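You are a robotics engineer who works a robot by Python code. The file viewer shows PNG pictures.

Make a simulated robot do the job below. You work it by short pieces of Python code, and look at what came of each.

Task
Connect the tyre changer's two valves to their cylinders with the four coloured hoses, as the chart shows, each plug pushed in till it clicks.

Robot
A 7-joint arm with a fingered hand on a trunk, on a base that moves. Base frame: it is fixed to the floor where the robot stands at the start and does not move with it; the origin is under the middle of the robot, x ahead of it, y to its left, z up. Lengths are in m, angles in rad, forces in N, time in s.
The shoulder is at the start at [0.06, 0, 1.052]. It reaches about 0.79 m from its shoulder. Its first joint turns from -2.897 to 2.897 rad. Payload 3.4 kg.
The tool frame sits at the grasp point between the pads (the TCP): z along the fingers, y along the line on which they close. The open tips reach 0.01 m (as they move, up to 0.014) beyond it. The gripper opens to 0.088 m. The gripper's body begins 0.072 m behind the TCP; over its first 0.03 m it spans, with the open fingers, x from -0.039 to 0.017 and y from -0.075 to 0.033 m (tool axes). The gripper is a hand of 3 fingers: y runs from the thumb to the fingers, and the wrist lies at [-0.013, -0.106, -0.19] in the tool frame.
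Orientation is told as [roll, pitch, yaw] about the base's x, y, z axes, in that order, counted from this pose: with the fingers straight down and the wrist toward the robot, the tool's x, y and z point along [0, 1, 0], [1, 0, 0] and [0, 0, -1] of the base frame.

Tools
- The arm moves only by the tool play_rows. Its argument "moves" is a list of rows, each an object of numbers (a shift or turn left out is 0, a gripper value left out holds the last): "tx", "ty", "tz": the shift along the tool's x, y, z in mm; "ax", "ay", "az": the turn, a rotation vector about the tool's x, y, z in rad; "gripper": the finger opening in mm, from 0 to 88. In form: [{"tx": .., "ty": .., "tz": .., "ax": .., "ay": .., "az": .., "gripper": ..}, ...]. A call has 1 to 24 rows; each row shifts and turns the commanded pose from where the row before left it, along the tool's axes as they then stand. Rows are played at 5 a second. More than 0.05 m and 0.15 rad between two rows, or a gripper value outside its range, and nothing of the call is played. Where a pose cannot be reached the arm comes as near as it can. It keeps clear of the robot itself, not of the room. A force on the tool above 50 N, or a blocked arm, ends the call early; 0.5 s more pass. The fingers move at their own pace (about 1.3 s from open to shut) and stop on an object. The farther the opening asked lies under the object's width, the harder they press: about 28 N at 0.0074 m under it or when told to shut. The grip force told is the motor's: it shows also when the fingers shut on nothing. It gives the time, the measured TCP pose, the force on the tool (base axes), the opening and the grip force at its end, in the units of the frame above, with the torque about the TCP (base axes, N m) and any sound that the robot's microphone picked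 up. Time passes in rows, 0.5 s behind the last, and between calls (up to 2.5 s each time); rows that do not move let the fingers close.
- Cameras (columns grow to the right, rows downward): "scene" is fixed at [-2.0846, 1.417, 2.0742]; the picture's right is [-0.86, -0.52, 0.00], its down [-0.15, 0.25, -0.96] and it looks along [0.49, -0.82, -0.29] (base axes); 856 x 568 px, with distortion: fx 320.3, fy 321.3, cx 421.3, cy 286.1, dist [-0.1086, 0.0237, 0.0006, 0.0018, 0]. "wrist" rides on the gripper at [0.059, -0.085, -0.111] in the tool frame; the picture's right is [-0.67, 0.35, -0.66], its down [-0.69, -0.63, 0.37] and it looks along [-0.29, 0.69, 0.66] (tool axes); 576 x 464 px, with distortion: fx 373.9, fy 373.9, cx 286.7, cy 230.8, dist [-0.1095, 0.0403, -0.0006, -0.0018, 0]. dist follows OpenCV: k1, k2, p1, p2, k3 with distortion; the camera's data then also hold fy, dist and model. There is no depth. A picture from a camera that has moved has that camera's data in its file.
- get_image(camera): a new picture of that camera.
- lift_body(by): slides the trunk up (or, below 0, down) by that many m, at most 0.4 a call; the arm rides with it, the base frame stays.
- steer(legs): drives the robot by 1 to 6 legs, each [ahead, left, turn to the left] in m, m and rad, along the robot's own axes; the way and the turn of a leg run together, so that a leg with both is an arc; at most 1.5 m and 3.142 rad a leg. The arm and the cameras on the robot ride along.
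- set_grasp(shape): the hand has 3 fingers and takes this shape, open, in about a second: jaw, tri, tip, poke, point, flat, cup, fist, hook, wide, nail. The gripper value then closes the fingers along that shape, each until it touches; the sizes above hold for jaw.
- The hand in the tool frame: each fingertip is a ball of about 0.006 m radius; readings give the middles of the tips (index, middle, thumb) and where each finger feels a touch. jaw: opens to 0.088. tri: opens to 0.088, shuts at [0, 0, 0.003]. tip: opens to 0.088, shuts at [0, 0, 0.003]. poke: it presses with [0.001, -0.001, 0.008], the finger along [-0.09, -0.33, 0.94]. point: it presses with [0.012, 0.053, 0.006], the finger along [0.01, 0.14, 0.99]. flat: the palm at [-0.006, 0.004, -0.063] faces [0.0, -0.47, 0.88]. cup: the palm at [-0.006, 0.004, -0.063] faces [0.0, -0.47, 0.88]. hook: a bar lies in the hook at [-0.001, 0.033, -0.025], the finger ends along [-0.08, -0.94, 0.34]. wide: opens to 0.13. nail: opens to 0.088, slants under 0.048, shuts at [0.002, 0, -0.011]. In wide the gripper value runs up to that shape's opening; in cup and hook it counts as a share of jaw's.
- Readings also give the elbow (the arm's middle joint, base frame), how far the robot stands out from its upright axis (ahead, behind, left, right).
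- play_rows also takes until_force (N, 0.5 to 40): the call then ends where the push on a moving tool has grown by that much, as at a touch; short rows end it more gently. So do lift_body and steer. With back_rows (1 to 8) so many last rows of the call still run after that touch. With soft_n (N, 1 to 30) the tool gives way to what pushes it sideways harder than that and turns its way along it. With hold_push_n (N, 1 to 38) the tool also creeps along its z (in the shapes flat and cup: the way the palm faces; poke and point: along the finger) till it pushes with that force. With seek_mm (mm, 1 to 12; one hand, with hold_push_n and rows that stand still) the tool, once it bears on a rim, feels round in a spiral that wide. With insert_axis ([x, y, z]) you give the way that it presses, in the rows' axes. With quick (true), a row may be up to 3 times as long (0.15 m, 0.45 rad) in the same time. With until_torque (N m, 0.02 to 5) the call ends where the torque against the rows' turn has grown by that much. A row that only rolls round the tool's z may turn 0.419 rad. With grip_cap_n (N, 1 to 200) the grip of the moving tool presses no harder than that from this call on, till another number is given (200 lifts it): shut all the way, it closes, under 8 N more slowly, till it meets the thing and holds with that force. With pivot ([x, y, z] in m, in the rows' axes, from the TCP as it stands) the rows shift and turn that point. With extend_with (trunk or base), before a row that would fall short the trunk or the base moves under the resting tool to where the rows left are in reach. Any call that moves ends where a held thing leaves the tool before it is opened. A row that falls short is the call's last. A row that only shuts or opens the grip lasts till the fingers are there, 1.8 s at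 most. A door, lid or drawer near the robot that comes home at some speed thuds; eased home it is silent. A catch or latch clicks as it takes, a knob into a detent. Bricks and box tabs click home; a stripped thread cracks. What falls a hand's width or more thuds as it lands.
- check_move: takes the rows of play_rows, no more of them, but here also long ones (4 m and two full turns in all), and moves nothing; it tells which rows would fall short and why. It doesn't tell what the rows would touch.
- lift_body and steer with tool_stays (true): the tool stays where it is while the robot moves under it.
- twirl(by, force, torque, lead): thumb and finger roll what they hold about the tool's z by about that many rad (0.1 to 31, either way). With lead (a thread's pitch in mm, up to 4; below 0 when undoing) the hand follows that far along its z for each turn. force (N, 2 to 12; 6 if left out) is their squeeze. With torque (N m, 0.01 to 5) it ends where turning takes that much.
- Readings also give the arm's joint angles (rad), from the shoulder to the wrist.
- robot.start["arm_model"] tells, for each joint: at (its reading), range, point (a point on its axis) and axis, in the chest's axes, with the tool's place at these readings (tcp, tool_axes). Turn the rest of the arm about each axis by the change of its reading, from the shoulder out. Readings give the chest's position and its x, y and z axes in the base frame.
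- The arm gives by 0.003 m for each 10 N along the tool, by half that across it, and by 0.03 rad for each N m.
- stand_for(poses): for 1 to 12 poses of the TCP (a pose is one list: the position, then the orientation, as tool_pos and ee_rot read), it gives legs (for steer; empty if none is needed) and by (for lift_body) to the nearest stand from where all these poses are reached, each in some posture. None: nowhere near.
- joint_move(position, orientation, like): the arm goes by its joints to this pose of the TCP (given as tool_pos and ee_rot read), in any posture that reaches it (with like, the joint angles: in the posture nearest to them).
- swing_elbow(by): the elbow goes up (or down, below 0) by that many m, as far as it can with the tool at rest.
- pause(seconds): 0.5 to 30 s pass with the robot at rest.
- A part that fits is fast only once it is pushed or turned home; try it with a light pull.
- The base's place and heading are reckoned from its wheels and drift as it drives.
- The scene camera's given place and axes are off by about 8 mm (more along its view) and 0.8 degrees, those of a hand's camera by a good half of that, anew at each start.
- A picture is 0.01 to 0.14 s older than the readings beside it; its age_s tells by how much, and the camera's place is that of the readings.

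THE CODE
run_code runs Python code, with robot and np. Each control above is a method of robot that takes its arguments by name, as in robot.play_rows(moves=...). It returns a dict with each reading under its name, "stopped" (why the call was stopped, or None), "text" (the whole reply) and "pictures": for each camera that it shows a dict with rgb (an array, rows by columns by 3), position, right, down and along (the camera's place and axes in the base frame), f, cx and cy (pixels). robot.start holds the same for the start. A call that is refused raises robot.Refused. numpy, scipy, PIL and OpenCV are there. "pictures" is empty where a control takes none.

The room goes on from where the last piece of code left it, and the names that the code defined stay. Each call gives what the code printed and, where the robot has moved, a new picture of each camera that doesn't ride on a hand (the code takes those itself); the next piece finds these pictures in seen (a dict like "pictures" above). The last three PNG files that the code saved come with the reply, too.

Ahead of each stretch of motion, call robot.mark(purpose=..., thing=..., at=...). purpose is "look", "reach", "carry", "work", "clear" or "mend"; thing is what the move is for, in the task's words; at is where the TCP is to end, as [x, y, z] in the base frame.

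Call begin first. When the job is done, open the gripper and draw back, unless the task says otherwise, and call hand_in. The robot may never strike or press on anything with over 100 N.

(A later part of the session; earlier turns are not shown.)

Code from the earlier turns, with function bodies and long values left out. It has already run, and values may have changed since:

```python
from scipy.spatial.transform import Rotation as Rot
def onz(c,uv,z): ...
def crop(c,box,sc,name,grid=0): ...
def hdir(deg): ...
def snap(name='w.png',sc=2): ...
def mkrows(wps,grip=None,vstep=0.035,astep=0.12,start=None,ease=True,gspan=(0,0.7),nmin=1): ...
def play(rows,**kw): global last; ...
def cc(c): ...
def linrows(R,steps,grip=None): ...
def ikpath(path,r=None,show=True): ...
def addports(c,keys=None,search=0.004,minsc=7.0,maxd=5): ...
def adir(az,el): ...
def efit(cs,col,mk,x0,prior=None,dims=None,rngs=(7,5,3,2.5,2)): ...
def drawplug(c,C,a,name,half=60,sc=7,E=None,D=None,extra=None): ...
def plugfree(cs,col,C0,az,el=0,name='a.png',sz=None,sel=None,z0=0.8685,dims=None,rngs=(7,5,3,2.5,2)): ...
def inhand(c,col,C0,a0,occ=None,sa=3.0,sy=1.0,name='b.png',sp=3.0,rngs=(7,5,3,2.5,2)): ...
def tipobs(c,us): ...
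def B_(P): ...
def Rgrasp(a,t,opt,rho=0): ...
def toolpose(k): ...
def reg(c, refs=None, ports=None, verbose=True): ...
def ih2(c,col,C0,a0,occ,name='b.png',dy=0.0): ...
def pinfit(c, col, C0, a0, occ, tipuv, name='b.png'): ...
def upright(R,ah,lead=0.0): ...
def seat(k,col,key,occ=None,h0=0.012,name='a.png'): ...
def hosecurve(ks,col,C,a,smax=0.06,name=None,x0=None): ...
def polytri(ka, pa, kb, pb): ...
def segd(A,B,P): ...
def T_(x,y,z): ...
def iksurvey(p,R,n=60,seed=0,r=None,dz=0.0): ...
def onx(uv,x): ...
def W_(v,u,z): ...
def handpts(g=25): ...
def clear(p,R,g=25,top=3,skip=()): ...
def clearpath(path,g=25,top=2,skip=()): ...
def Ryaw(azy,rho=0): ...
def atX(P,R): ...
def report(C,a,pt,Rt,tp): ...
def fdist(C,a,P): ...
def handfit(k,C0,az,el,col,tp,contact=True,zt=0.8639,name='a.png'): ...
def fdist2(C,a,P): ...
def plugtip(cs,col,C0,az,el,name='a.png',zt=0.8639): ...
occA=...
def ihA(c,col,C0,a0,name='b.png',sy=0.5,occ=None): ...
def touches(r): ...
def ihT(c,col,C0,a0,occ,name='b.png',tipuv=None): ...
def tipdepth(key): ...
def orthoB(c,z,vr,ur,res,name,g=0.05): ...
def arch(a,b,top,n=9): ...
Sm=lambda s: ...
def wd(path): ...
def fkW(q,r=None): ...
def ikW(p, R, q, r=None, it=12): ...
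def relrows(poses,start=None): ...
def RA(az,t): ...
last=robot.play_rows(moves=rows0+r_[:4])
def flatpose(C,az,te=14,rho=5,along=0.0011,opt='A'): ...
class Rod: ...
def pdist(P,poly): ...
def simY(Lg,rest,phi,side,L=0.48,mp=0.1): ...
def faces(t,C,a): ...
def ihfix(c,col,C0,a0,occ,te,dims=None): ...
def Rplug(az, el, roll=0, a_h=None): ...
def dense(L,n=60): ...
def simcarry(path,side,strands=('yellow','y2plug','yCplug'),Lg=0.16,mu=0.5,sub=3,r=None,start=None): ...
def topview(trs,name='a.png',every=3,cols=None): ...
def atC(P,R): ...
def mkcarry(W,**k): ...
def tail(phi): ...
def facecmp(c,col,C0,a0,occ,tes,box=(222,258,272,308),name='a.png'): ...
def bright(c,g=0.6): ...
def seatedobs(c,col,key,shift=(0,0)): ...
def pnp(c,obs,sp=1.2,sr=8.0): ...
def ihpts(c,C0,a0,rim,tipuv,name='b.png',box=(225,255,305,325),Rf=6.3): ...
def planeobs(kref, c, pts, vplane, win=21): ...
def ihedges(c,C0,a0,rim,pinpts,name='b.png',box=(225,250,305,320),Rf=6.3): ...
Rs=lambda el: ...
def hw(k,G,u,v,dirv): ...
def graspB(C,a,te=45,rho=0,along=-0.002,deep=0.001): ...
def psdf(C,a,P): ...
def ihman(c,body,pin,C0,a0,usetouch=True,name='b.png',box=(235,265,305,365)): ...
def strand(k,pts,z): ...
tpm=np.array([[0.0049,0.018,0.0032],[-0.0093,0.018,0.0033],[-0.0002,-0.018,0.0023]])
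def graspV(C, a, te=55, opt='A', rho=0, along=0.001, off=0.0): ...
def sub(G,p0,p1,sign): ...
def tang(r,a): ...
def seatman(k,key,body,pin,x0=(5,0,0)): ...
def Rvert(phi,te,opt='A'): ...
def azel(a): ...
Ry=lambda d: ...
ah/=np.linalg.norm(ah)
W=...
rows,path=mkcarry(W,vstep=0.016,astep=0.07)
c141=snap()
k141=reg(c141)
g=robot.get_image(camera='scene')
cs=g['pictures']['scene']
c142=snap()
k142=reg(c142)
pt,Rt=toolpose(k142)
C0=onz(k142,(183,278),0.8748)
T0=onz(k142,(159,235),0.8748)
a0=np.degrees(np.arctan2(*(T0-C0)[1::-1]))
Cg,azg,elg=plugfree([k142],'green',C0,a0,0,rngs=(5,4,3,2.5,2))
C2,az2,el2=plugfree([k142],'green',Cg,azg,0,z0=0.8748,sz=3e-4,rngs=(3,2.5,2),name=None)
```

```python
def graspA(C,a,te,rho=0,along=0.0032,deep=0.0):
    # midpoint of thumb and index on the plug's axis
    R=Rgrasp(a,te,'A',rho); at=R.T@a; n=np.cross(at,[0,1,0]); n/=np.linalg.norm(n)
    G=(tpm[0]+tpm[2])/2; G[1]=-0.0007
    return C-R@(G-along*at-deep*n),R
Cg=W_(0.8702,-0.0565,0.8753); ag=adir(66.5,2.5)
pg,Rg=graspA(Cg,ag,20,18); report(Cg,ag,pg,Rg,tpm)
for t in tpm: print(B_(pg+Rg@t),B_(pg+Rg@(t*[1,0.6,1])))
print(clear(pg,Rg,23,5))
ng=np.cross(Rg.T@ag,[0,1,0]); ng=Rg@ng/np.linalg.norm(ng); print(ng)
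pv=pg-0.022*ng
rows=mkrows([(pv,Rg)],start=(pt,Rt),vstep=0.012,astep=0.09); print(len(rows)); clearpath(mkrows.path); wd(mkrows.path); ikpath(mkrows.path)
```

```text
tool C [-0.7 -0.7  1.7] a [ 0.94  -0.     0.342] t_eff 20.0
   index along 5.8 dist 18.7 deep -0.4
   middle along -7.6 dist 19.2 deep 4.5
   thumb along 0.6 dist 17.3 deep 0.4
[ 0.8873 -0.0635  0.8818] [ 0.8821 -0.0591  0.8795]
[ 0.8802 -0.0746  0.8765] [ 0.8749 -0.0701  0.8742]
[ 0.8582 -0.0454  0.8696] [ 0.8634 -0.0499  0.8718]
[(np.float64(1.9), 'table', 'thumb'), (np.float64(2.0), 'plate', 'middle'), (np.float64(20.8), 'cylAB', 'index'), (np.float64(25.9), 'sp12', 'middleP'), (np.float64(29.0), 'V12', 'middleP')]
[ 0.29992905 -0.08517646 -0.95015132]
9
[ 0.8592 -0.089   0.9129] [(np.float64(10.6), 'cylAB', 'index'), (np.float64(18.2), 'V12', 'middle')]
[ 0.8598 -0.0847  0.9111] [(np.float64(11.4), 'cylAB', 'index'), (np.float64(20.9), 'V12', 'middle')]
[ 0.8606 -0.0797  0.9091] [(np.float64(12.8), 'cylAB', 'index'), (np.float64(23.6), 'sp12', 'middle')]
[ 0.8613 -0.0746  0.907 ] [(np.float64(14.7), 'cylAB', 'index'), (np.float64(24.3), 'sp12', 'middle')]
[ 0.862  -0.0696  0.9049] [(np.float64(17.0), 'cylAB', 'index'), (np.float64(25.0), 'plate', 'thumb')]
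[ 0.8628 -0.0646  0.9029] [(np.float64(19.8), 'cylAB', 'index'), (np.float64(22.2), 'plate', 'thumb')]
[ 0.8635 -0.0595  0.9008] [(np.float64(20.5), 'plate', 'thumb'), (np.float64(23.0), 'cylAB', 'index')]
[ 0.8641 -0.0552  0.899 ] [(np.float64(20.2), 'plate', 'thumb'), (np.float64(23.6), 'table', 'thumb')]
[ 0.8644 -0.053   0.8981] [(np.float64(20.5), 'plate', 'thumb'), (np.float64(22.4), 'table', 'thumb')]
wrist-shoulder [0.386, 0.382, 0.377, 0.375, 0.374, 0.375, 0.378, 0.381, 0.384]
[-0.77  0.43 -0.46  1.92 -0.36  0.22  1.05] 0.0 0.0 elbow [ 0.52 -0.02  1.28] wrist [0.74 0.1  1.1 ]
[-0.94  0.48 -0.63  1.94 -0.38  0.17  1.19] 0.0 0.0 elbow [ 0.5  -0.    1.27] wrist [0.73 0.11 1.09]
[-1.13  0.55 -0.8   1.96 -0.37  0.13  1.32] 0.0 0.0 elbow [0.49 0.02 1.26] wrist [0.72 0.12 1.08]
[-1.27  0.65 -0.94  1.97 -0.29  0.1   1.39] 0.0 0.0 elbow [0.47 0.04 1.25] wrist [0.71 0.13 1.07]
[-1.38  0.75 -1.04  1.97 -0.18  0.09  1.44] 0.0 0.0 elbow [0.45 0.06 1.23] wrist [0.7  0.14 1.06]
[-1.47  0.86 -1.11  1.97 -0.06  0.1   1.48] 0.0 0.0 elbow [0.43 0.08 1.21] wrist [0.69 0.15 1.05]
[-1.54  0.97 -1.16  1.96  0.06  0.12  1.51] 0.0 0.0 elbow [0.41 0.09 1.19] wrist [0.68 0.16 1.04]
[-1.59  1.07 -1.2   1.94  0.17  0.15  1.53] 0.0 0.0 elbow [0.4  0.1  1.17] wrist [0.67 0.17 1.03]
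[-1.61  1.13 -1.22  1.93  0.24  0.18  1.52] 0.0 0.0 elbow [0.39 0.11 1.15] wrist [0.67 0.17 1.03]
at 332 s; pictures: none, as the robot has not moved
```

```python
robot.mark(purpose='mend',thing='green hose plug, gripped anew after it slid off the valve',at=[float(x) for x in pg])
rows=mkrows([(pv,Rg)],start=(pt,Rt),vstep=0.012,astep=0.09)
play(rows)
c143=snap(); addports(c143,['A']); k143=reg(c143); pt,Rt=toolpose(k143); print(B_(pt),(pt-pv).round(4),Rot.from_matrix(Rt@Rg.T).as_rotvec().round(4))
C2,az2,el2=plugfree([k142,k143],'green',Cg,66.5,2.5,rngs=(4,3,2.5,2)); print(B_(C2),az2-16)
C3,az3,el3=plugfree([k143],'green',Cg,66.5,2.5,z0=0.8752,sz=4e-4,rngs=(4,3,2.5,2),name=None); print(B_(C3),az3-16)
```

```text
stopped None
time_s 333.8
tool_pos [0.8439, 0.1899, 0.896]
ee_rot [0.395, -0.312, -0.415]
contact_force [0.3, -0.2, 0.2]
moment [0.02, 0.01, 0.01]
finger_gap 0.0245
grasp_force 0.1
fingertips [[0.0051, 0.0171, 0.0024], [-0.0086, 0.0181, 0.0031], [0.0005, -0.019, 0.0035]]
joint angles [-1.585, 1.073, -1.178, 1.932, -0.089, 0.159, 1.81]
elbow [0.3992, 0.1001, 1.1669]
   joints allow a turn about the tool's z of: [2.443, -5.061]
   robot x, y, heading: [0.3829, -0.1507, 0.276]
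   chest position: [0.378, -0.1463, 1.0526]
A [317.2 157.1] [-1.7 -3.7] 8.95 7.8 True
reg [-0.2 -1.2 -1.3  1.1  3.1 -1.5] [155, 59, 55, 45] 1 tool [0.8449 0.1882 0.8983] read [0.8439 0.1899 0.896 ]
[ 0.864  -0.052   0.8983] [-0.0007  0.0008  0.0002] [0.0029 0.003  0.0091]
plug [0.852  0.1856 0.8756] az 66.8 el 3.7 err 0.286 []
[ 0.8701 -0.0564  0.8756] 50.80749574412732
plug [0.8524 0.1857 0.8753] az 64.1 el 1.8 err 0.368 []
[ 0.8706 -0.0565  0.8753] 48.07490414750572
at 334 s; pictures: scene, w.png, a.png
```

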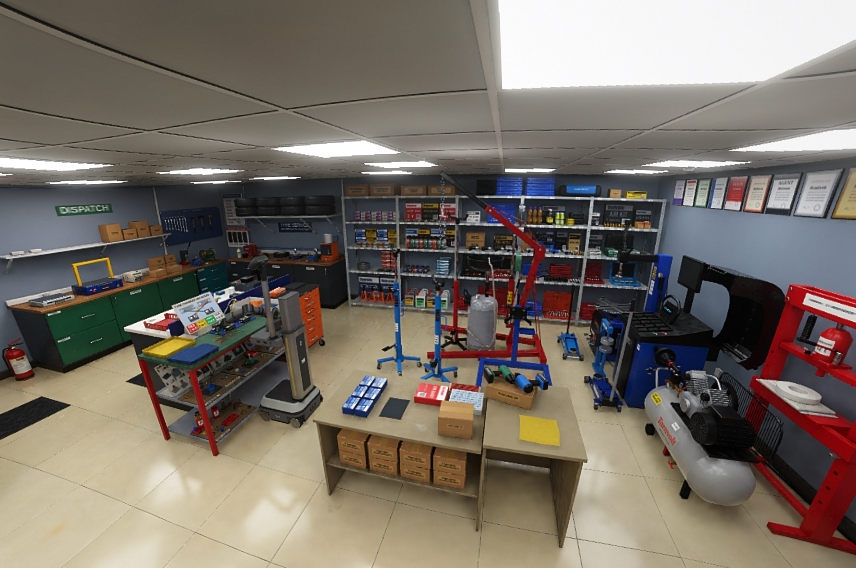

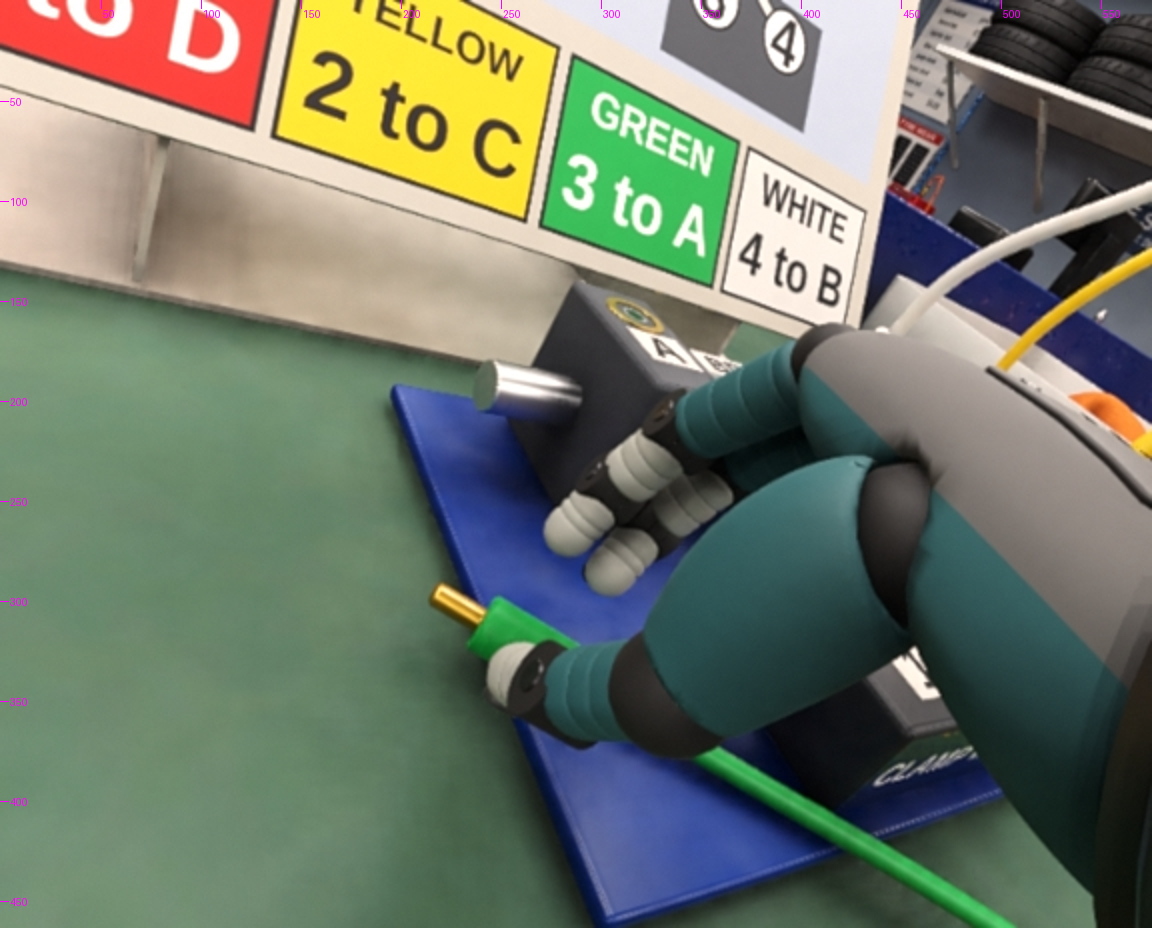

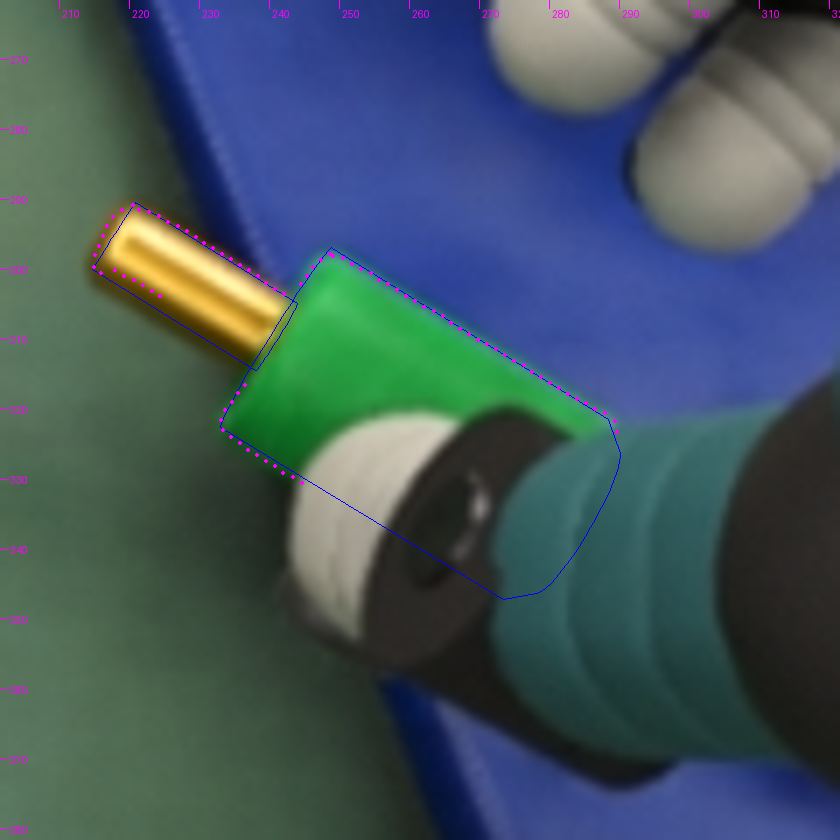

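```python
Cg=(C2+C3)/2; ag=adir(66.3,3)
pg,Rg=graspA(Cg,ag,20,18)
rows=mkrows([(pg-0.005*ng,Rg)],start=(pt,Rt),vstep=0.008,astep=0.08,ease=False)
play(rows)
play(linrows(Rg,[0.002*ng,0.002*ng,0.001*ng]),until_force=1.5)
c144=snap(None); addports(c144,['A']); k144=reg(c144); pt,Rt=toolpose(k144); print(B_(pt),(pt-pg).round(4))
report(Cg,ag,pt,Rt,tpm)
C3,az3,el3=plugfree([k144],'green',Cg,66.3,3,z0=0.8754,sz=4e-4,sel=1.5,rngs=(4,3,2.5,2)); print(B_(C3),az3-16); report(C3,adir(az3,el3),pt,Rt,tpm)
```

```text
stopped None
time_s 334.9
tool_pos [0.8504, 0.1869, 0.8802]
ee_rot [0.407, -0.311, -0.438]
contact_force [-0.3, 0.4, 0.7]
moment [-0.01, 0.0, -0.02]
finger_gap 0.0245
grasp_force 0.2
fingertips [[0.0051, 0.0171, 0.0024], [-0.0086, 0.0181, 0.0031], [0.0005, -0.019, 0.0035]]
joint angles [-1.555, 1.134, -1.155, 1.911, -0.058, 0.143, 1.843]
elbow [0.4036, 0.1116, 1.1498]
   joints allow a turn about the tool's z of: [2.443, -4.887]
   robot x, y, heading: [0.3829, -0.1507, 0.276]
   chest position: [0.3781, -0.1464, 1.0526]
stopped None
time_s 335.7
tool_pos [0.8515, 0.1858, 0.8773]
ee_rot [0.406, -0.313, -0.438]
contact_force [0.1, 0.3, -0.2]
moment [0.0, -0.02, 0.03]
finger_gap 0.0245
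grasp_force 0.1
fingertips [[0.0051, 0.0171, 0.0024], [-0.0086, 0.0181, 0.0031], [0.0005, -0.019, 0.0035]]
joint angles [-1.546, 1.147, -1.15, 1.904, -0.052, 0.138, 1.845]
elbow [0.4065, 0.1124, 1.1493]
   joints allow a turn about the tool's z of: [2.443, -4.887]
   robot x, y, heading: [0.3829, -0.1507, 0.276]
   chest position: [0.3781, -0.1463, 1.0526]
A [328.1 130.5] [ 0.3 -0.1] 8.72 7.4 True
reg [0.5 0.1 0.1 3.3 1.3 0.7] [333, 132, 62, 47] 1 tool [0.8531 0.185  0.878 ] read [0.8515 0.1858 0.8773]
[ 0.871  -0.0573  0.878 ] [ 0.0008 -0.0005  0.0006]
 tool C [-0.7 -1.8  2. ] a [ 0.939 -0.008  0.343] t_eff 20.1
   index along 5.5 dist 19.8 deep -0.8
   middle along -7.8 dist 20.1 deep 4.2
   thumb along 0.7 dist 16.2 deep 0.1
plug [0.852  0.1856 0.8757] az 64.8 el 2.6 err 0.408 []
[ 0.8702 -0.0564  0.8757] 48.81578276235264
 tool C [-0.7 -1.8  1.7] a [0.934 0.014 0.357] t_eff 20.9
   index along 6.0 dist 19.8 deep -0.6
   middle along -7.2 dist 20.5 deep 4.5
   thumb along 0.4 dist 16.2 deep 0.4
at 336 s; pictures: scene, a.png
```

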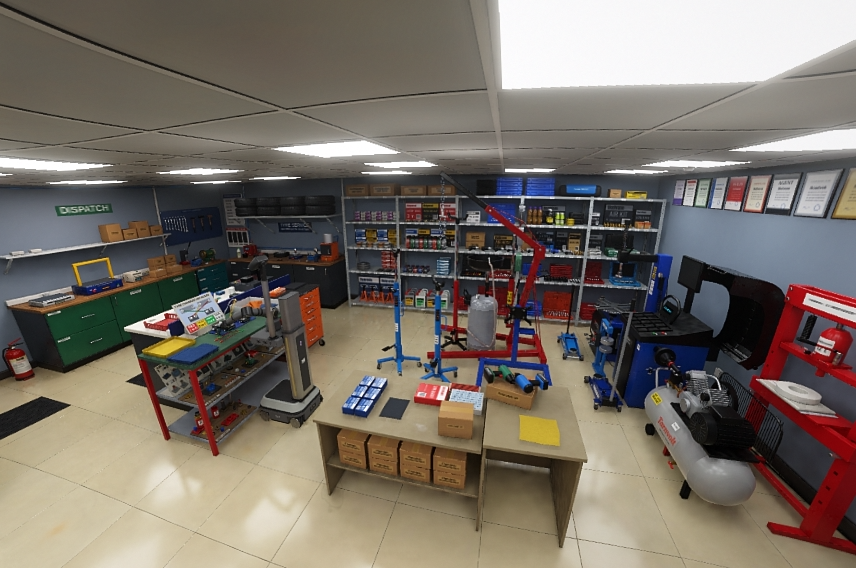

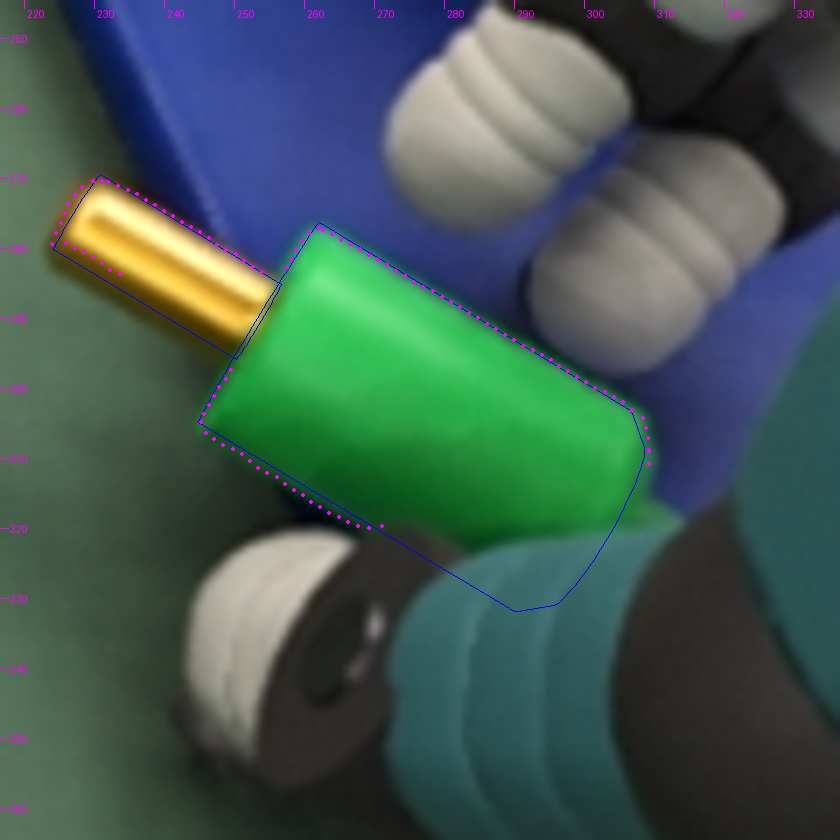

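```python
play([dict(ty=-0.9,tz=0.2,gripper=0),{},{}],grip_cap_n=4)
c145=snap(None); addports(c145,['A']); k145=reg(c145); pt,Rt=toolpose(k145); print(B_(pt))
a0=Rt.T@ag; print(tang(last,a0))
Ch,ah=ihT(c145,'green',Rt.T@(Cg-pt),a0,occA); report(Ch,ah,np.zeros(3),np.eye(3),last['fingertips'])
```

```text
stopped None
time_s 337.3
tool_pos [0.8537, 0.185, 0.8804]
ee_rot [0.409, -0.321, -0.437]
contact_force [3.2, -1.6, 11.3]
moment [-0.15, -0.16, 0.06]
finger_gap 0.0109
grasp_force 3.8
fingertips [[0.0046, 0.0125, 0.0033], [-0.0081, 0.011, 0.0062], [0.0, -0.0136, 0.0026]]
joint angles [-1.552, 1.15, -1.157, 1.904, -0.054, 0.141, 1.847]
elbow [0.4029, 0.1113, 1.1459]
   mean force: [2.33, -1.36, 8.68]
   touch: [-, [-0.0127, 0.0098, 0.0122], -]
   joints allow a turn about the tool's z of: [2.443, -4.887]
   robot x, y, heading: [0.383, -0.1507, 0.276]
   chest position: [0.3786, -0.147, 1.053]
A [324.  135.6] [-0.2 -0.5] 8.71 7.4 True
reg [ 0.4  0.1 -0.   3.1  1.4 -0.1] [302, 350, 140, 64] 1 tool [0.8535 0.1845 0.8808] read [0.8537 0.185  0.8804]
[ 0.8713 -0.0579  0.8808]
[None, -81, None]
inhand 0.338 C [-5.2  3.8 14.3] a [0.936 0.084 0.341] t_eff 20.0 tip [17.5  5.8 22.5] res [0.4 0.1]
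 tool C [-5.2  3.8 14.3] a [0.936 0.084 0.341] t_eff 20.0
   index along 6.2 dist 16.0 deep -13.6
   middle along -4.9 dist 10.1 deep -6.6
   thumb along -0.6 dist 21.6 deep -12.7
at 337 s; pictures: scene, b.png
```

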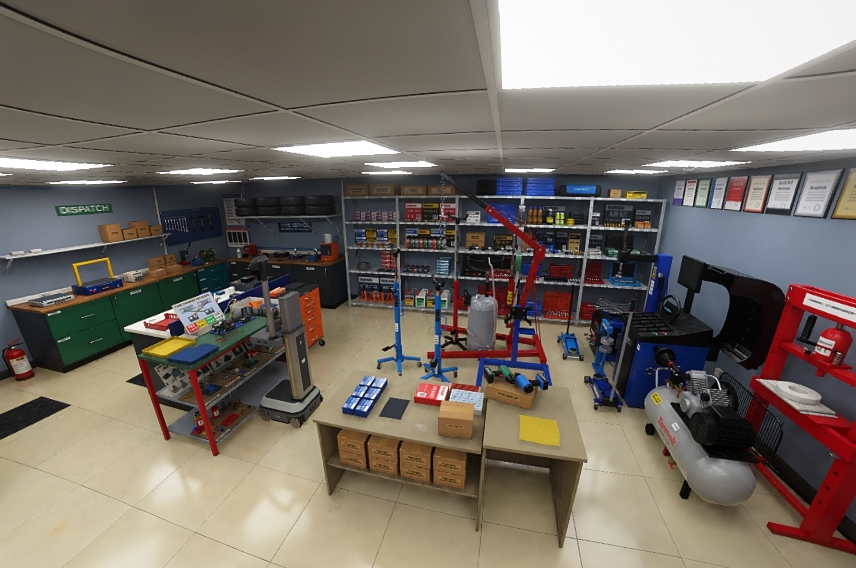

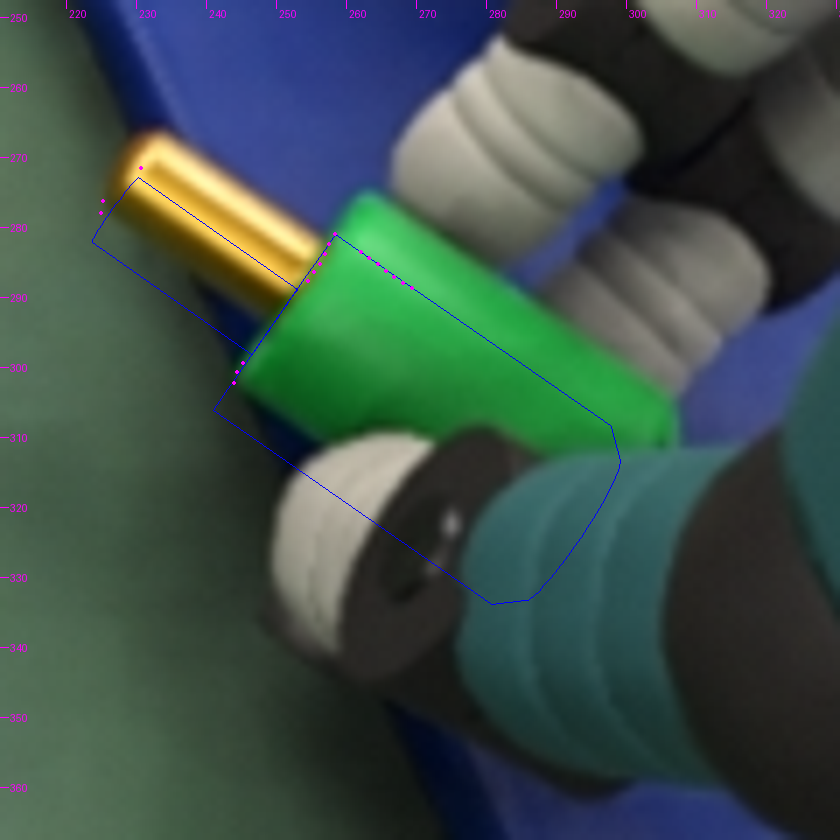

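```python
G=(tpm[0]+tpm[2])/2; G[1]=-0.001
p2_,R2_=graspA(Cg,ag,13,19)
dR=Rot.from_matrix(Rg.T@R2_).as_rotvec(); dp=Rg.T@(p2_-pg)*1e3; print(dR,dp)
play([dict(gripper=20),dict(tx=dp[0],ty=dp[1],tz=dp[2],ax=dR[0],ay=dR[1],az=dR[2]),{}])
c146=snap(None); addports(c146,['A']); k146=reg(c146); pt,Rt=toolpose(k146); print(B_(pt),(pt-p2_).round(4))
C3,az3,el3=plugfree([k146],'green',Cg,65,3,z0=0.8754,sz=4e-4,sel=1.5,rngs=(5,4,3,2.5,2)); print(B_(C3),az3-16); report(C3,adir(az3,el3),pt,Rt,last['fingertips'])
```

```text
[-0.01674497 -0.12216994 -0.00496009] [ 0.35672355 -0.03764469 -0.27706697]
stopped None
time_s 339.4
tool_pos [0.8514, 0.1878, 0.8767]
ee_rot [0.292, -0.332, -0.439]
contact_force [-0.1, -0.1, -0.2]
moment [0.02, 0.0, -0.01]
finger_gap 0.0198
grasp_force 0.1
fingertips [[0.0053, 0.0163, 0.0027], [-0.0088, 0.0158, 0.0029], [-0.0005, -0.0166, 0.0029]]
joint angles [-1.517, 1.14, -1.127, 1.812, -0.084, 0.304, 1.791]
elbow [0.4132, 0.1114, 1.1498]
   joints allow a turn about the tool's z of: [2.269, -6.283]
   robot x, y, heading: [0.3829, -0.1507, 0.276]
   chest position: [0.3777, -0.1462, 1.054]
A [332.7 130.8] [-0.5 -1.1] 8.59 7.1 True
reg [-0.5  0.2  0.3  3.   2.3 -0.8] [301, 293, 278, 143] 1 tool [0.8522 0.1865 0.8774] read [0.8514 0.1878 0.8767]
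[ 0.8706 -0.0556  0.8774] [-0.      0.0007 -0.0003]
plug [0.8551 0.1846 0.8757] az 63.4 el 3.0 err 0.353 []
[ 0.8729 -0.0583  0.8757] 47.44550845198729
 tool C [-1.3  2.7  2.5] a [0.969 0.038 0.245] t_eff 14.2
   index along 7.0 dist 13.4 deep -1.4
   middle along -6.7 dist 13.5 deep 2.3
   thumb along 0.1 dist 19.3 deep 0.2
at 339 s; pictures: scene, a.png
```

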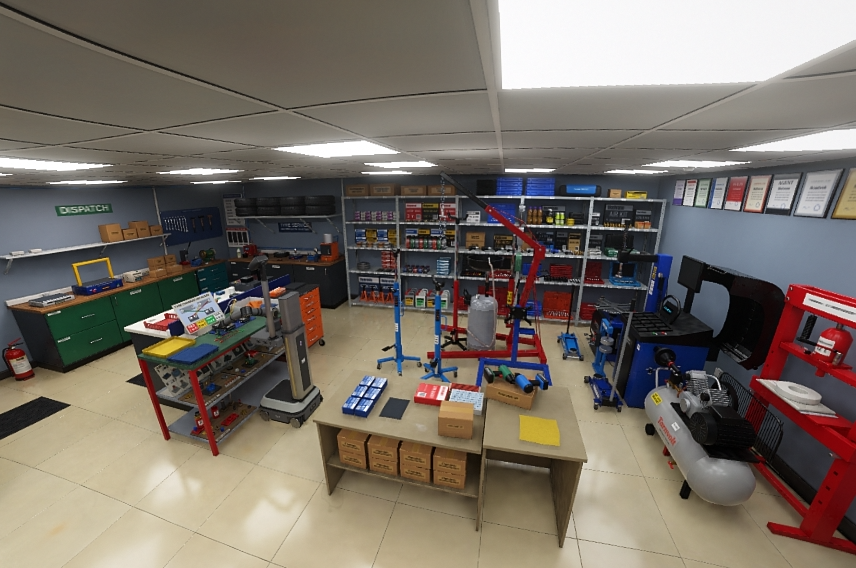

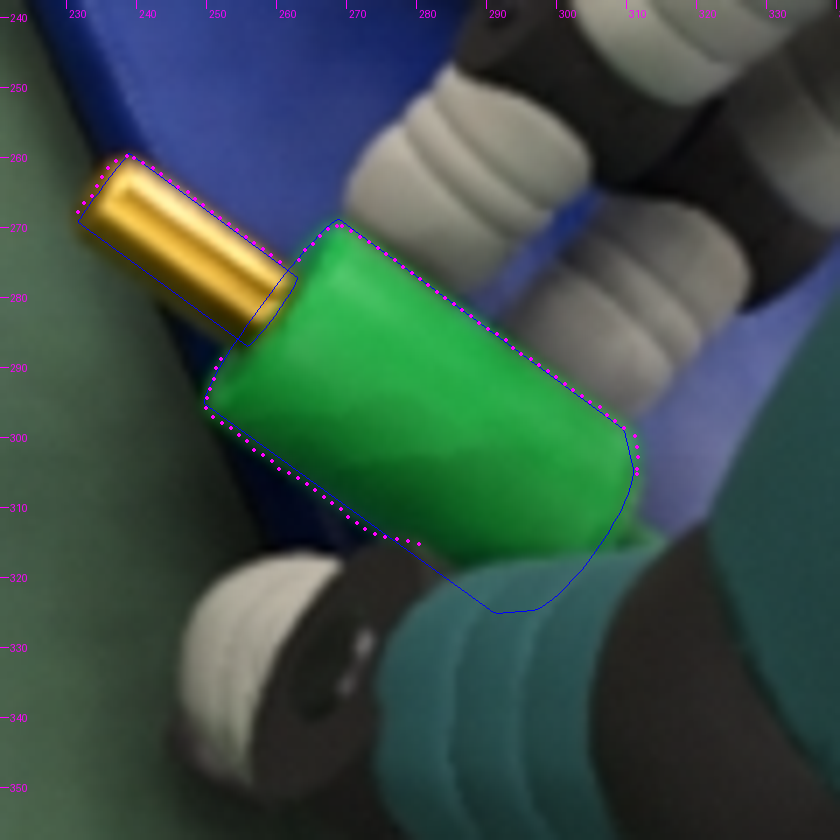

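```python
print([B_(pt+Rt@np.array(t)) for t in ((0.005,0.010,0.0033),(-0.0093,0.010,0.0033),(0,-0.012,0.0025))])
play([dict(gripper=0),{}],grip_cap_n=4)
c147=snap(None); addports(c147,['A']); k147=reg(c147); pt,Rt=toolpose(k147); print(B_(pt))
a0=Rt.T@ag; print(tang(last,a0))
Ch,ah=ihT(c147,'green',np.array([-0.0012,-0.001,0.0025]),a0,occA); report(Ch,ah,np.zeros(3),np.eye(3),last['fingertips'])
```

```text
[array([ 0.8819, -0.0579,  0.879 ]), array([ 0.8739, -0.0691,  0.8751]), array([ 0.8631, -0.0481,  0.8713])]
stopped None
time_s 340.6
tool_pos [0.852, 0.1862, 0.8784]
ee_rot [0.288, -0.336, -0.437]
contact_force [0.8, -0.8, 4.3]
moment [-0.07, -0.07, 0.02]
finger_gap 0.0116
grasp_force 3.7
fingertips [[0.0047, 0.0113, 0.0034], [-0.0093, 0.0094, 0.004], [0.0, -0.0132, 0.0015]]
joint angles [-1.518, 1.138, -1.131, 1.812, -0.087, 0.305, 1.787]
elbow [0.4122, 0.1096, 1.1504]
   mean force: [0.97, -0.18, 3.25]
   touch: [[0.0043, 0.0065, 0.0041], [-0.0124, 0.0071, 0.0106], [-0.0002, -0.0088, 0.0013]]
   joints allow a turn about the tool's z of: [2.269, -6.283]
   robot x, y, heading: [0.383, -0.1507, 0.276]
   chest position: [0.3776, -0.1466, 1.054]
A [330.4 134.3] [ 0.5 -1.5] 8.72 7.1 True
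reg [-0.5  0.3 -0.2  1.7  2.6 -0.3] [298, 293, 303, 265] 1 tool [0.8526 0.1861 0.8796] read [0.852  0.1862 0.8784]
[ 0.8708 -0.0561  0.8796]
[-9, -72, 2]
inhand 0.929 C [-2.  -0.   2.8] a [ 0.976 -0.169 -0.14 ] t_eff -8.1 tip [21.6 -4.1 -0.6] res [ 3.6  1.7 -2.5  2.1  3.5  2.6]
 tool C [-2.  -0.   2.8] a [ 0.976 -0.169 -0.14 ] t_eff -8.1
   index along 4.6 dist 12.4 deep 1.5
   middle along -8.8 dist 8.0 deep 0.2
   thumb along 4.4 dist 12.7 deep -1.0
at 341 s; pictures: scene, b.png
```

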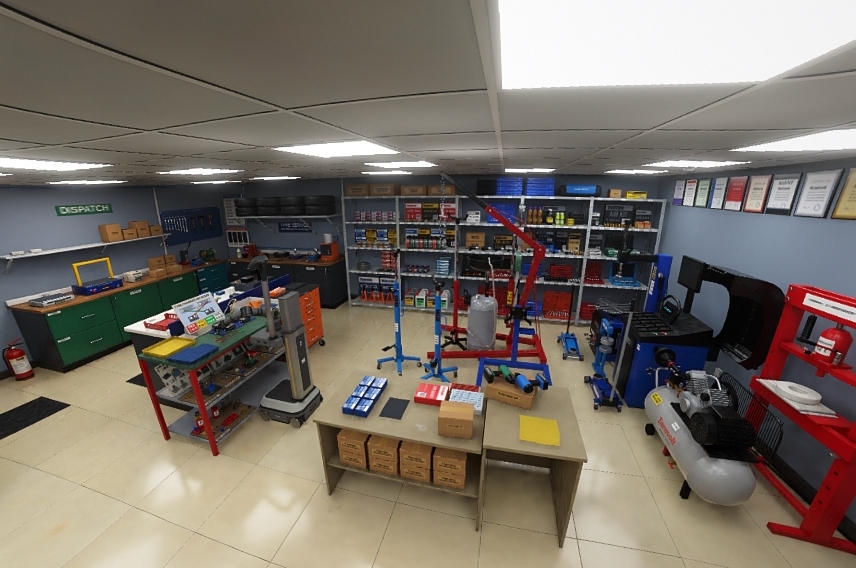

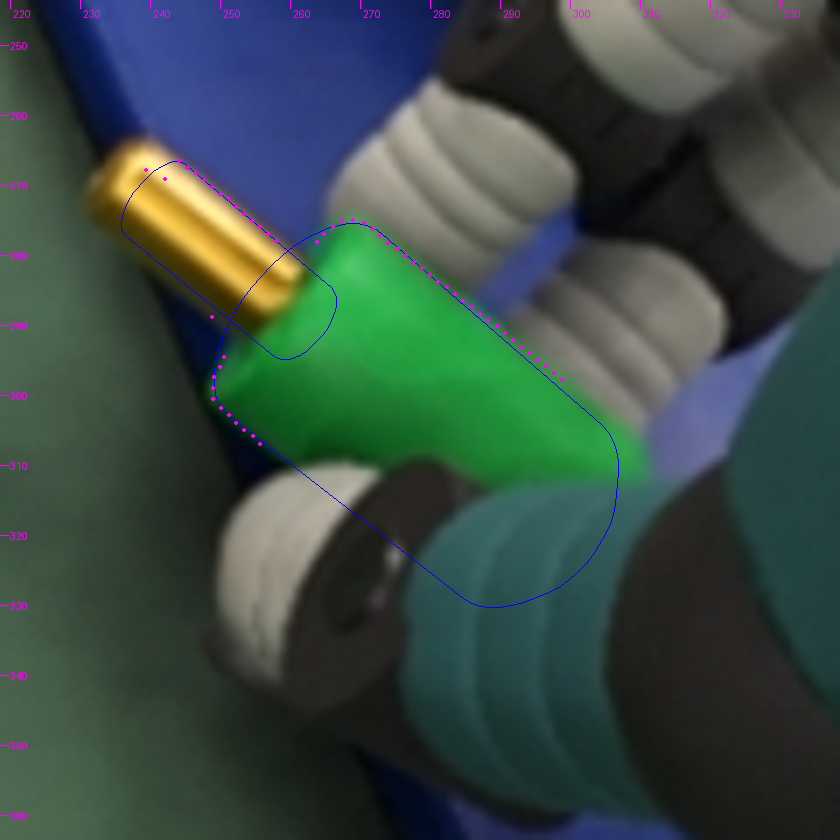

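```python
Cn=pg*0+Cg  # commanded state corresponds to graspA(Cg,ag,13,19)
h=hdir(66)
wp=[graspA(Cg+[0,0,0.003],ag,14,19),graspA(Cg+[0,0,0.0065]+0.008*h,ag,26,19),graspA(Cg+[0,0,0.0095]+0.018*h,ag,38,19),graspA(Cg+[0,0,0.0105]+0.026*h,ag,47,19)]
rows=mkrows(wp,start=(p2_,R2_),vstep=0.004,astep=0.06,ease=False); path=mkrows.path; print(len(rows)); clearpath(path,g=9,top=3); wd(path); ikpath(path)
```

```text
11
[ 0.8705 -0.0563  0.881 ] [(np.float64(3.6), 'plate', 'thumb'), (np.float64(7.6), 'table', 'thumb'), (np.float64(24.2), 'cylAB', 'index')]
[ 0.8713 -0.0554  0.882 ] [(np.float64(5.0), 'plate', 'thumb'), (np.float64(8.6), 'table', 'thumb'), (np.float64(24.2), 'cylAB', 'index')]
[ 0.8729 -0.0536  0.8827] [(np.float64(5.3), 'plate', 'middle'), (np.float64(9.3), 'table', 'thumb'), (np.float64(24.2), 'cylAB', 'index')]
[ 0.8747 -0.0515  0.8832] [(np.float64(5.4), 'plate', 'middle'), (np.float64(9.9), 'table', 'thumb'), (np.float64(23.4), 'cylAB', 'middle')]
[ 0.8763 -0.0497  0.8839] [(np.float64(5.7), 'plate', 'middle'), (np.float64(10.6), 'table', 'thumb'), (np.float64(22.4), 'cylAB', 'middle')]
[ 0.878  -0.0478  0.8846] [(np.float64(6.0), 'plate', 'middle'), (np.float64(11.4), 'table', 'thumb'), (np.float64(21.5), 'cylAB', 'middle')]
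[ 0.8798 -0.0458  0.8853] [(np.float64(6.3), 'plate', 'middle'), (np.float64(12.2), 'table', 'thumb'), (np.float64(20.6), 'cylAB', 'middle')]
[ 0.8816 -0.0437  0.8858] [(np.float64(6.4), 'plate', 'middle'), (np.float64(12.7), 'table', 'thumb'), (np.float64(19.8), 'cylAB', 'middle')]
[ 0.8834 -0.0416  0.886 ] [(np.float64(6.4), 'plate', 'middle'), (np.float64(12.9), 'table', 'middle'), (np.float64(19.2), 'cylAB', 'middle')]
[ 0.8853 -0.0395  0.8862] [(np.float64(6.9), 'plate', 'middle'), (np.float64(12.8), 'table', 'middle'), (np.float64(16.2), 'sp12', 'palm')]
[ 0.8873 -0.0373  0.8863] [(np.float64(7.7), 'plate', 'middle'), (np.float64(12.6), 'table', 'middle'), (np.float64(12.9), 'sp12', 'palm')]
wrist-shoulder [0.402, 0.394, 0.388, 0.383, 0.377, 0.373, 0.369, 0.366, 0.364, 0.363, 0.362]
[-1.54  1.16 -1.16  1.84  0.02  0.26  1.71] 0.0 0.0 elbow [0.41 0.11 1.15] wrist [0.68 0.19 1.01]
[-1.56  1.18 -1.18  1.88  0.13  0.19  1.66] 0.0 0.0 elbow [0.4  0.11 1.14] wrist [0.68 0.18 1.01]
[-1.58  1.2  -1.19  1.91  0.23  0.13  1.6 ] 0.0 0.0 elbow [0.4  0.12 1.14] wrist [0.68 0.17 1.01]
[-1.58  1.21 -1.19  1.93  0.33  0.06  1.55] 0.0 0.0 elbow [0.4  0.12 1.13] wrist [0.67 0.17 1.  ]
[-1.58  1.21 -1.18  1.95  0.43 -0.01  1.49] 0.0 0.0 elbow [0.4  0.12 1.13] wrist [0.67 0.16 1.  ]
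[-1.57  1.19 -1.16  1.97  0.52 -0.09  1.42] 0.0 0.0 elbow [0.4  0.12 1.14] wrist [0.67 0.15 0.99]
[-1.54  1.16 -1.12  1.99  0.61 -0.18  1.35] 0.0 0.0 elbow [0.4  0.11 1.14] wrist [0.67 0.15 0.99]
[-1.5   1.12 -1.06  2.01  0.67 -0.28  1.27] 0.0 0.0 elbow [0.41 0.11 1.15] wrist [0.67 0.14 0.98]
[-1.44  1.06 -0.99  2.02  0.7  -0.39  1.22] 0.0 0.0 elbow [0.43 0.11 1.17] wrist [0.67 0.14 0.97]
[-1.37  1.01 -0.9   2.02  0.7  -0.5   1.19] 0.0 0.0 elbow [0.44 0.1  1.18] wrist [0.67 0.13 0.97]
[-1.3   0.97 -0.83  2.02  0.68 -0.6   1.19] 0.0 0.0 elbow [0.46 0.1  1.18] wrist [0.67 0.13 0.96]
at 341 s; pictures: none, as the robot has not moved
```

```python
wp=[graspA(Cg+[0,0,0.003],ag,14,19),graspA(Cg+[0,0,0.0058]+0.008*h,ag,26,19),graspA(Cg+[0,0,0.008]+0.018*h,ag,38,19),graspA(Cg+[0,0,0.0085]+0.028*h,ag,47,19)]
rows=mkrows(wp,start=(p2_,R2_),vstep=0.004,astep=0.06,ease=False)
robot.mark(purpose='work',thing='green hose plug, rolled into a steeper grip',at=[float(x) for x in wp[-1][0]])
play(rows)
c148=snap(); addports(c148,['A']); k148=reg(c148); pt,Rt=toolpose(k148); print(B_(pt))
a0=np.array([np.cos(0.6),0,np.sin(0.6)]); print(tang(last,a0))
crop(bright(c148),(215,255,325,345),10,'b.png',10)
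```

```text
stopped None
time_s 343.3
tool_pos [0.864, 0.2102, 0.8846]
ee_rot [0.877, -0.333, -0.442]
contact_force [0.4, -0.4, -0.8]
moment [0.02, -0.01, 0.02]
finger_gap 0.0072
grasp_force 2.5
fingertips [[0.0049, 0.0101, 0.0035], [-0.0096, 0.0063, 0.0037], [0.0003, -0.0137, 0.0017]]
joint angles [-1.606, 1.436, -1.194, 2.014, 0.272, -0.361, 2.075]
elbow [0.388, 0.1278, 1.0761]
   touch: [[0.0033, 0.0058, 0.0034], [-0.0067, 0.004, 0.0011], [-0.0005, -0.0085, 0.0024]]
   joints allow a turn about the tool's z of: [5.411, -0.698]
   robot x, y, heading: [0.3829, -0.1507, 0.276]
   chest position: [0.3777, -0.1463, 1.054]
A [355.7 157.8] [-2.1 -3.5] 9.17 7.1 True
reg [-1.2 -0.1 -1.1  0.5  3.7 -1.8] [212, 219, 274, 153] 1 tool [0.8642 0.2094 0.8848] read [0.864  0.2102 0.8846]
[ 0.8884 -0.0369  0.8848]
[-11, 59, -11]
at 343 s; pictures: scene, w.png, b.png
```

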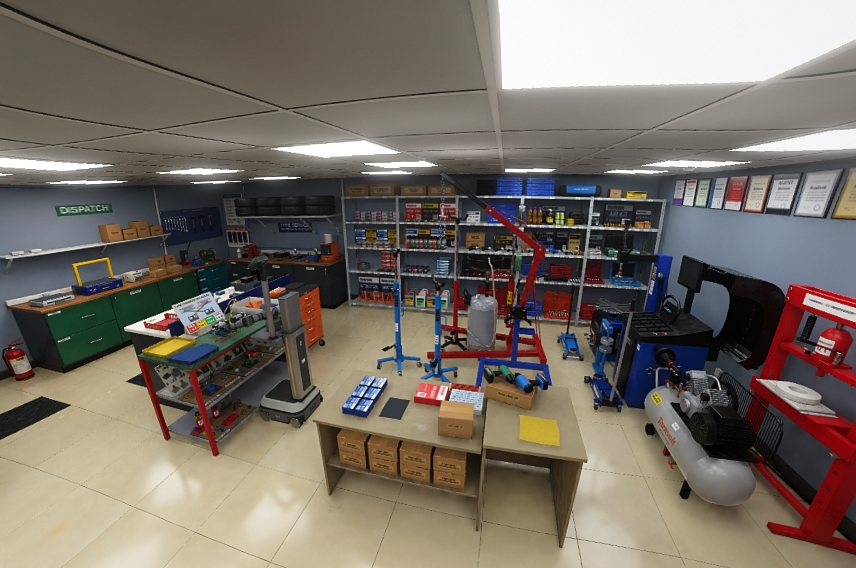

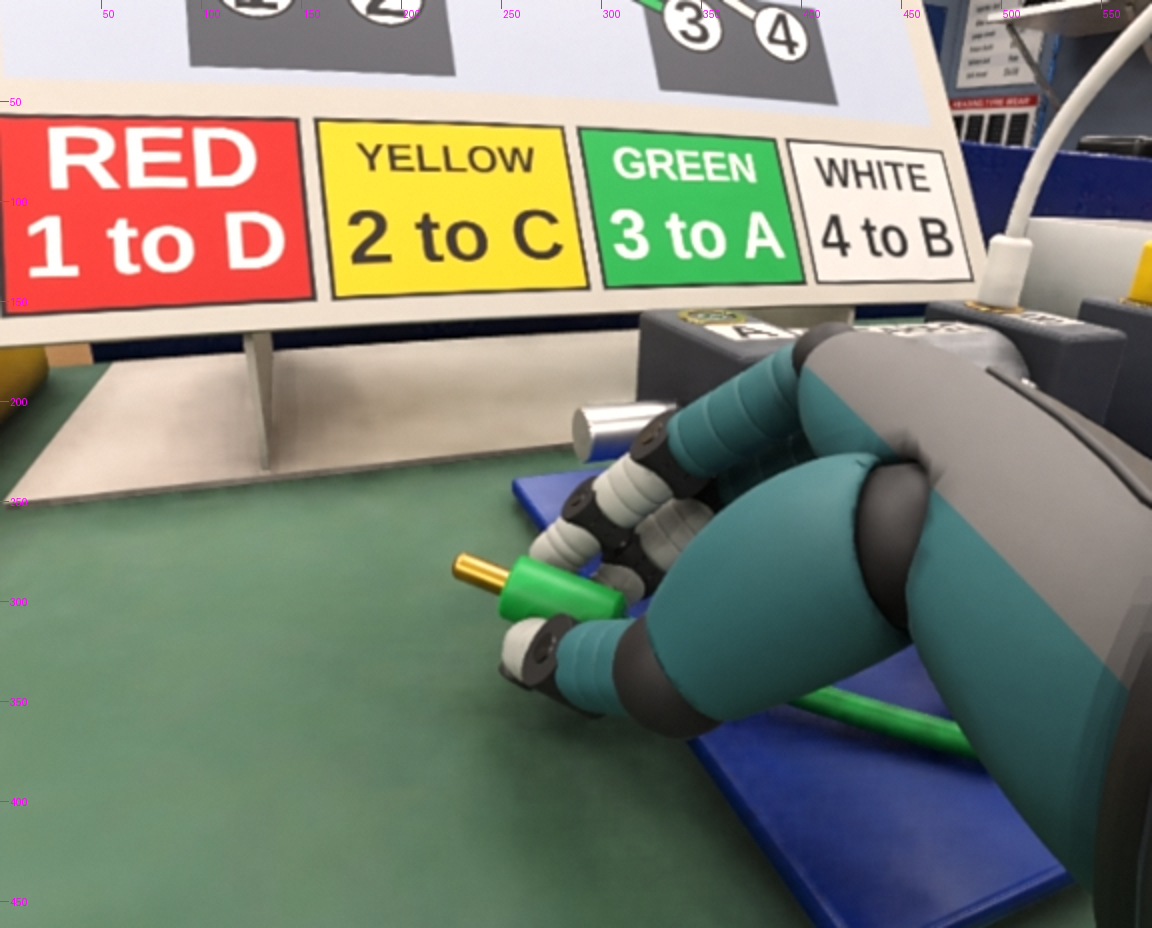

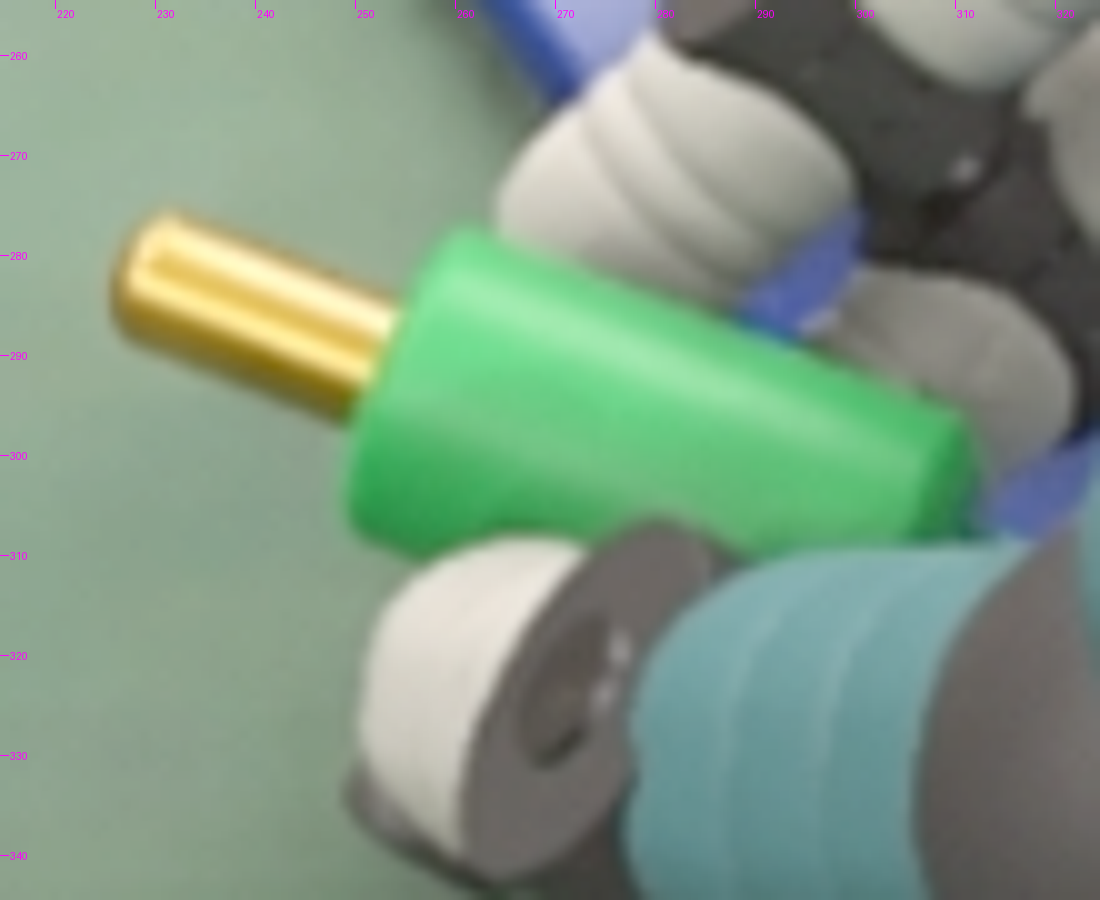

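```python
Ch,ah=ihT(c148,'green',np.array([0,-0.001,0.002]),a0,occA,name=None); report(Ch,ah,np.zeros(3),np.eye(3),last['fingertips'])
play([dict(gripper=0),{},{}],grip_cap_n=12)
c149=snap(None); addports(c149,['A']); k149=reg(c149); pt,Rt=toolpose(k149); print(B_(pt))
print(tang(last,ah))
Ch,ah=ihT(c149,'green',Ch,ah,occA); report(Ch,ah,np.zeros(3),np.eye(3),last['fingertips']); print(azel(Rt@ah),B_(pt+Rt@Ch))
crop(bright(c149),(215,255,325,345),10,'a.png',10)
```

```text
inhand 0.561 C [-0.7 -0.9  0. ] a [0.802 0.015 0.597] t_eff 36.7 tip [18.7 -0.6 14.5] res [1.6 0.1 1.7 0.1 3.8 1.7]
 tool C [-0.7 -0.9  0. ] a [0.802 0.015 0.597] t_eff 36.7
   index along 6.8 dist 10.9 deep -0.6
   middle along -4.8 dist 11.0 deep 8.2
   thumb along 1.6 dist 12.8 deep 0.7
stopped None
time_s 344.0
tool_pos [0.8639, 0.2103, 0.8845]
ee_rot [0.877, -0.333, -0.442]
contact_force [-0.2, -0.9, 0.2]
moment [0.0, 0.01, 0.01]
finger_gap 0.0077
grasp_force 8.2
fingertips [[0.0051, 0.0103, 0.0024], [-0.0087, 0.0068, 0.0043], [-0.0005, -0.011, 0.0015]]
joint angles [-1.606, 1.438, -1.194, 2.014, 0.272, -0.361, 2.075]
elbow [0.388, 0.1278, 1.0761]
   mean force: [0.29, -0.17, 0.21]
   touch: [[0.0042, 0.0063, 0.0031], [-0.0068, 0.0036, 0.0017], [0.0001, -0.0064, 0.0019]]
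   joints allow a turn about the tool's z of: [5.411, -0.698]
   robot x, y, heading: [0.3829, -0.1507, 0.276]
   chest position: [0.3776, -0.1463, 1.054]
A [355.7 157.6] [-2.3 -3.6] 9.24 7.0 False
reg [-0.9 -0.  -1.   0.6  4.3 -2.1] [204, 220, 272] 0 tool [0.8645 0.2095 0.8847] read [0.8639 0.2103 0.8845]
[ 0.8887 -0.0369  0.8847]
[-15, 45, 0]
inhand 0.319 C [-0.8  0.2 -0.2] a [ 0.781 -0.039  0.624] t_eff 38.6 tip [18.1 -0.8 14.8] res [ 1.  -0.4  1.3 -0.6  1.4  0. ]
 tool C [-0.8  0.2 -0.2] a [ 0.781 -0.039  0.624] t_eff 38.6
   index along 5.8 dist 10.5 deep -1.6
   middle along -3.6 dist 10.7 deep 8.5
   thumb along 1.7 dist 11.2 deep 1.2
(55, 10) [ 0.8885 -0.0377  0.8843]
at 344 s; pictures: scene, b.png, a.png
```

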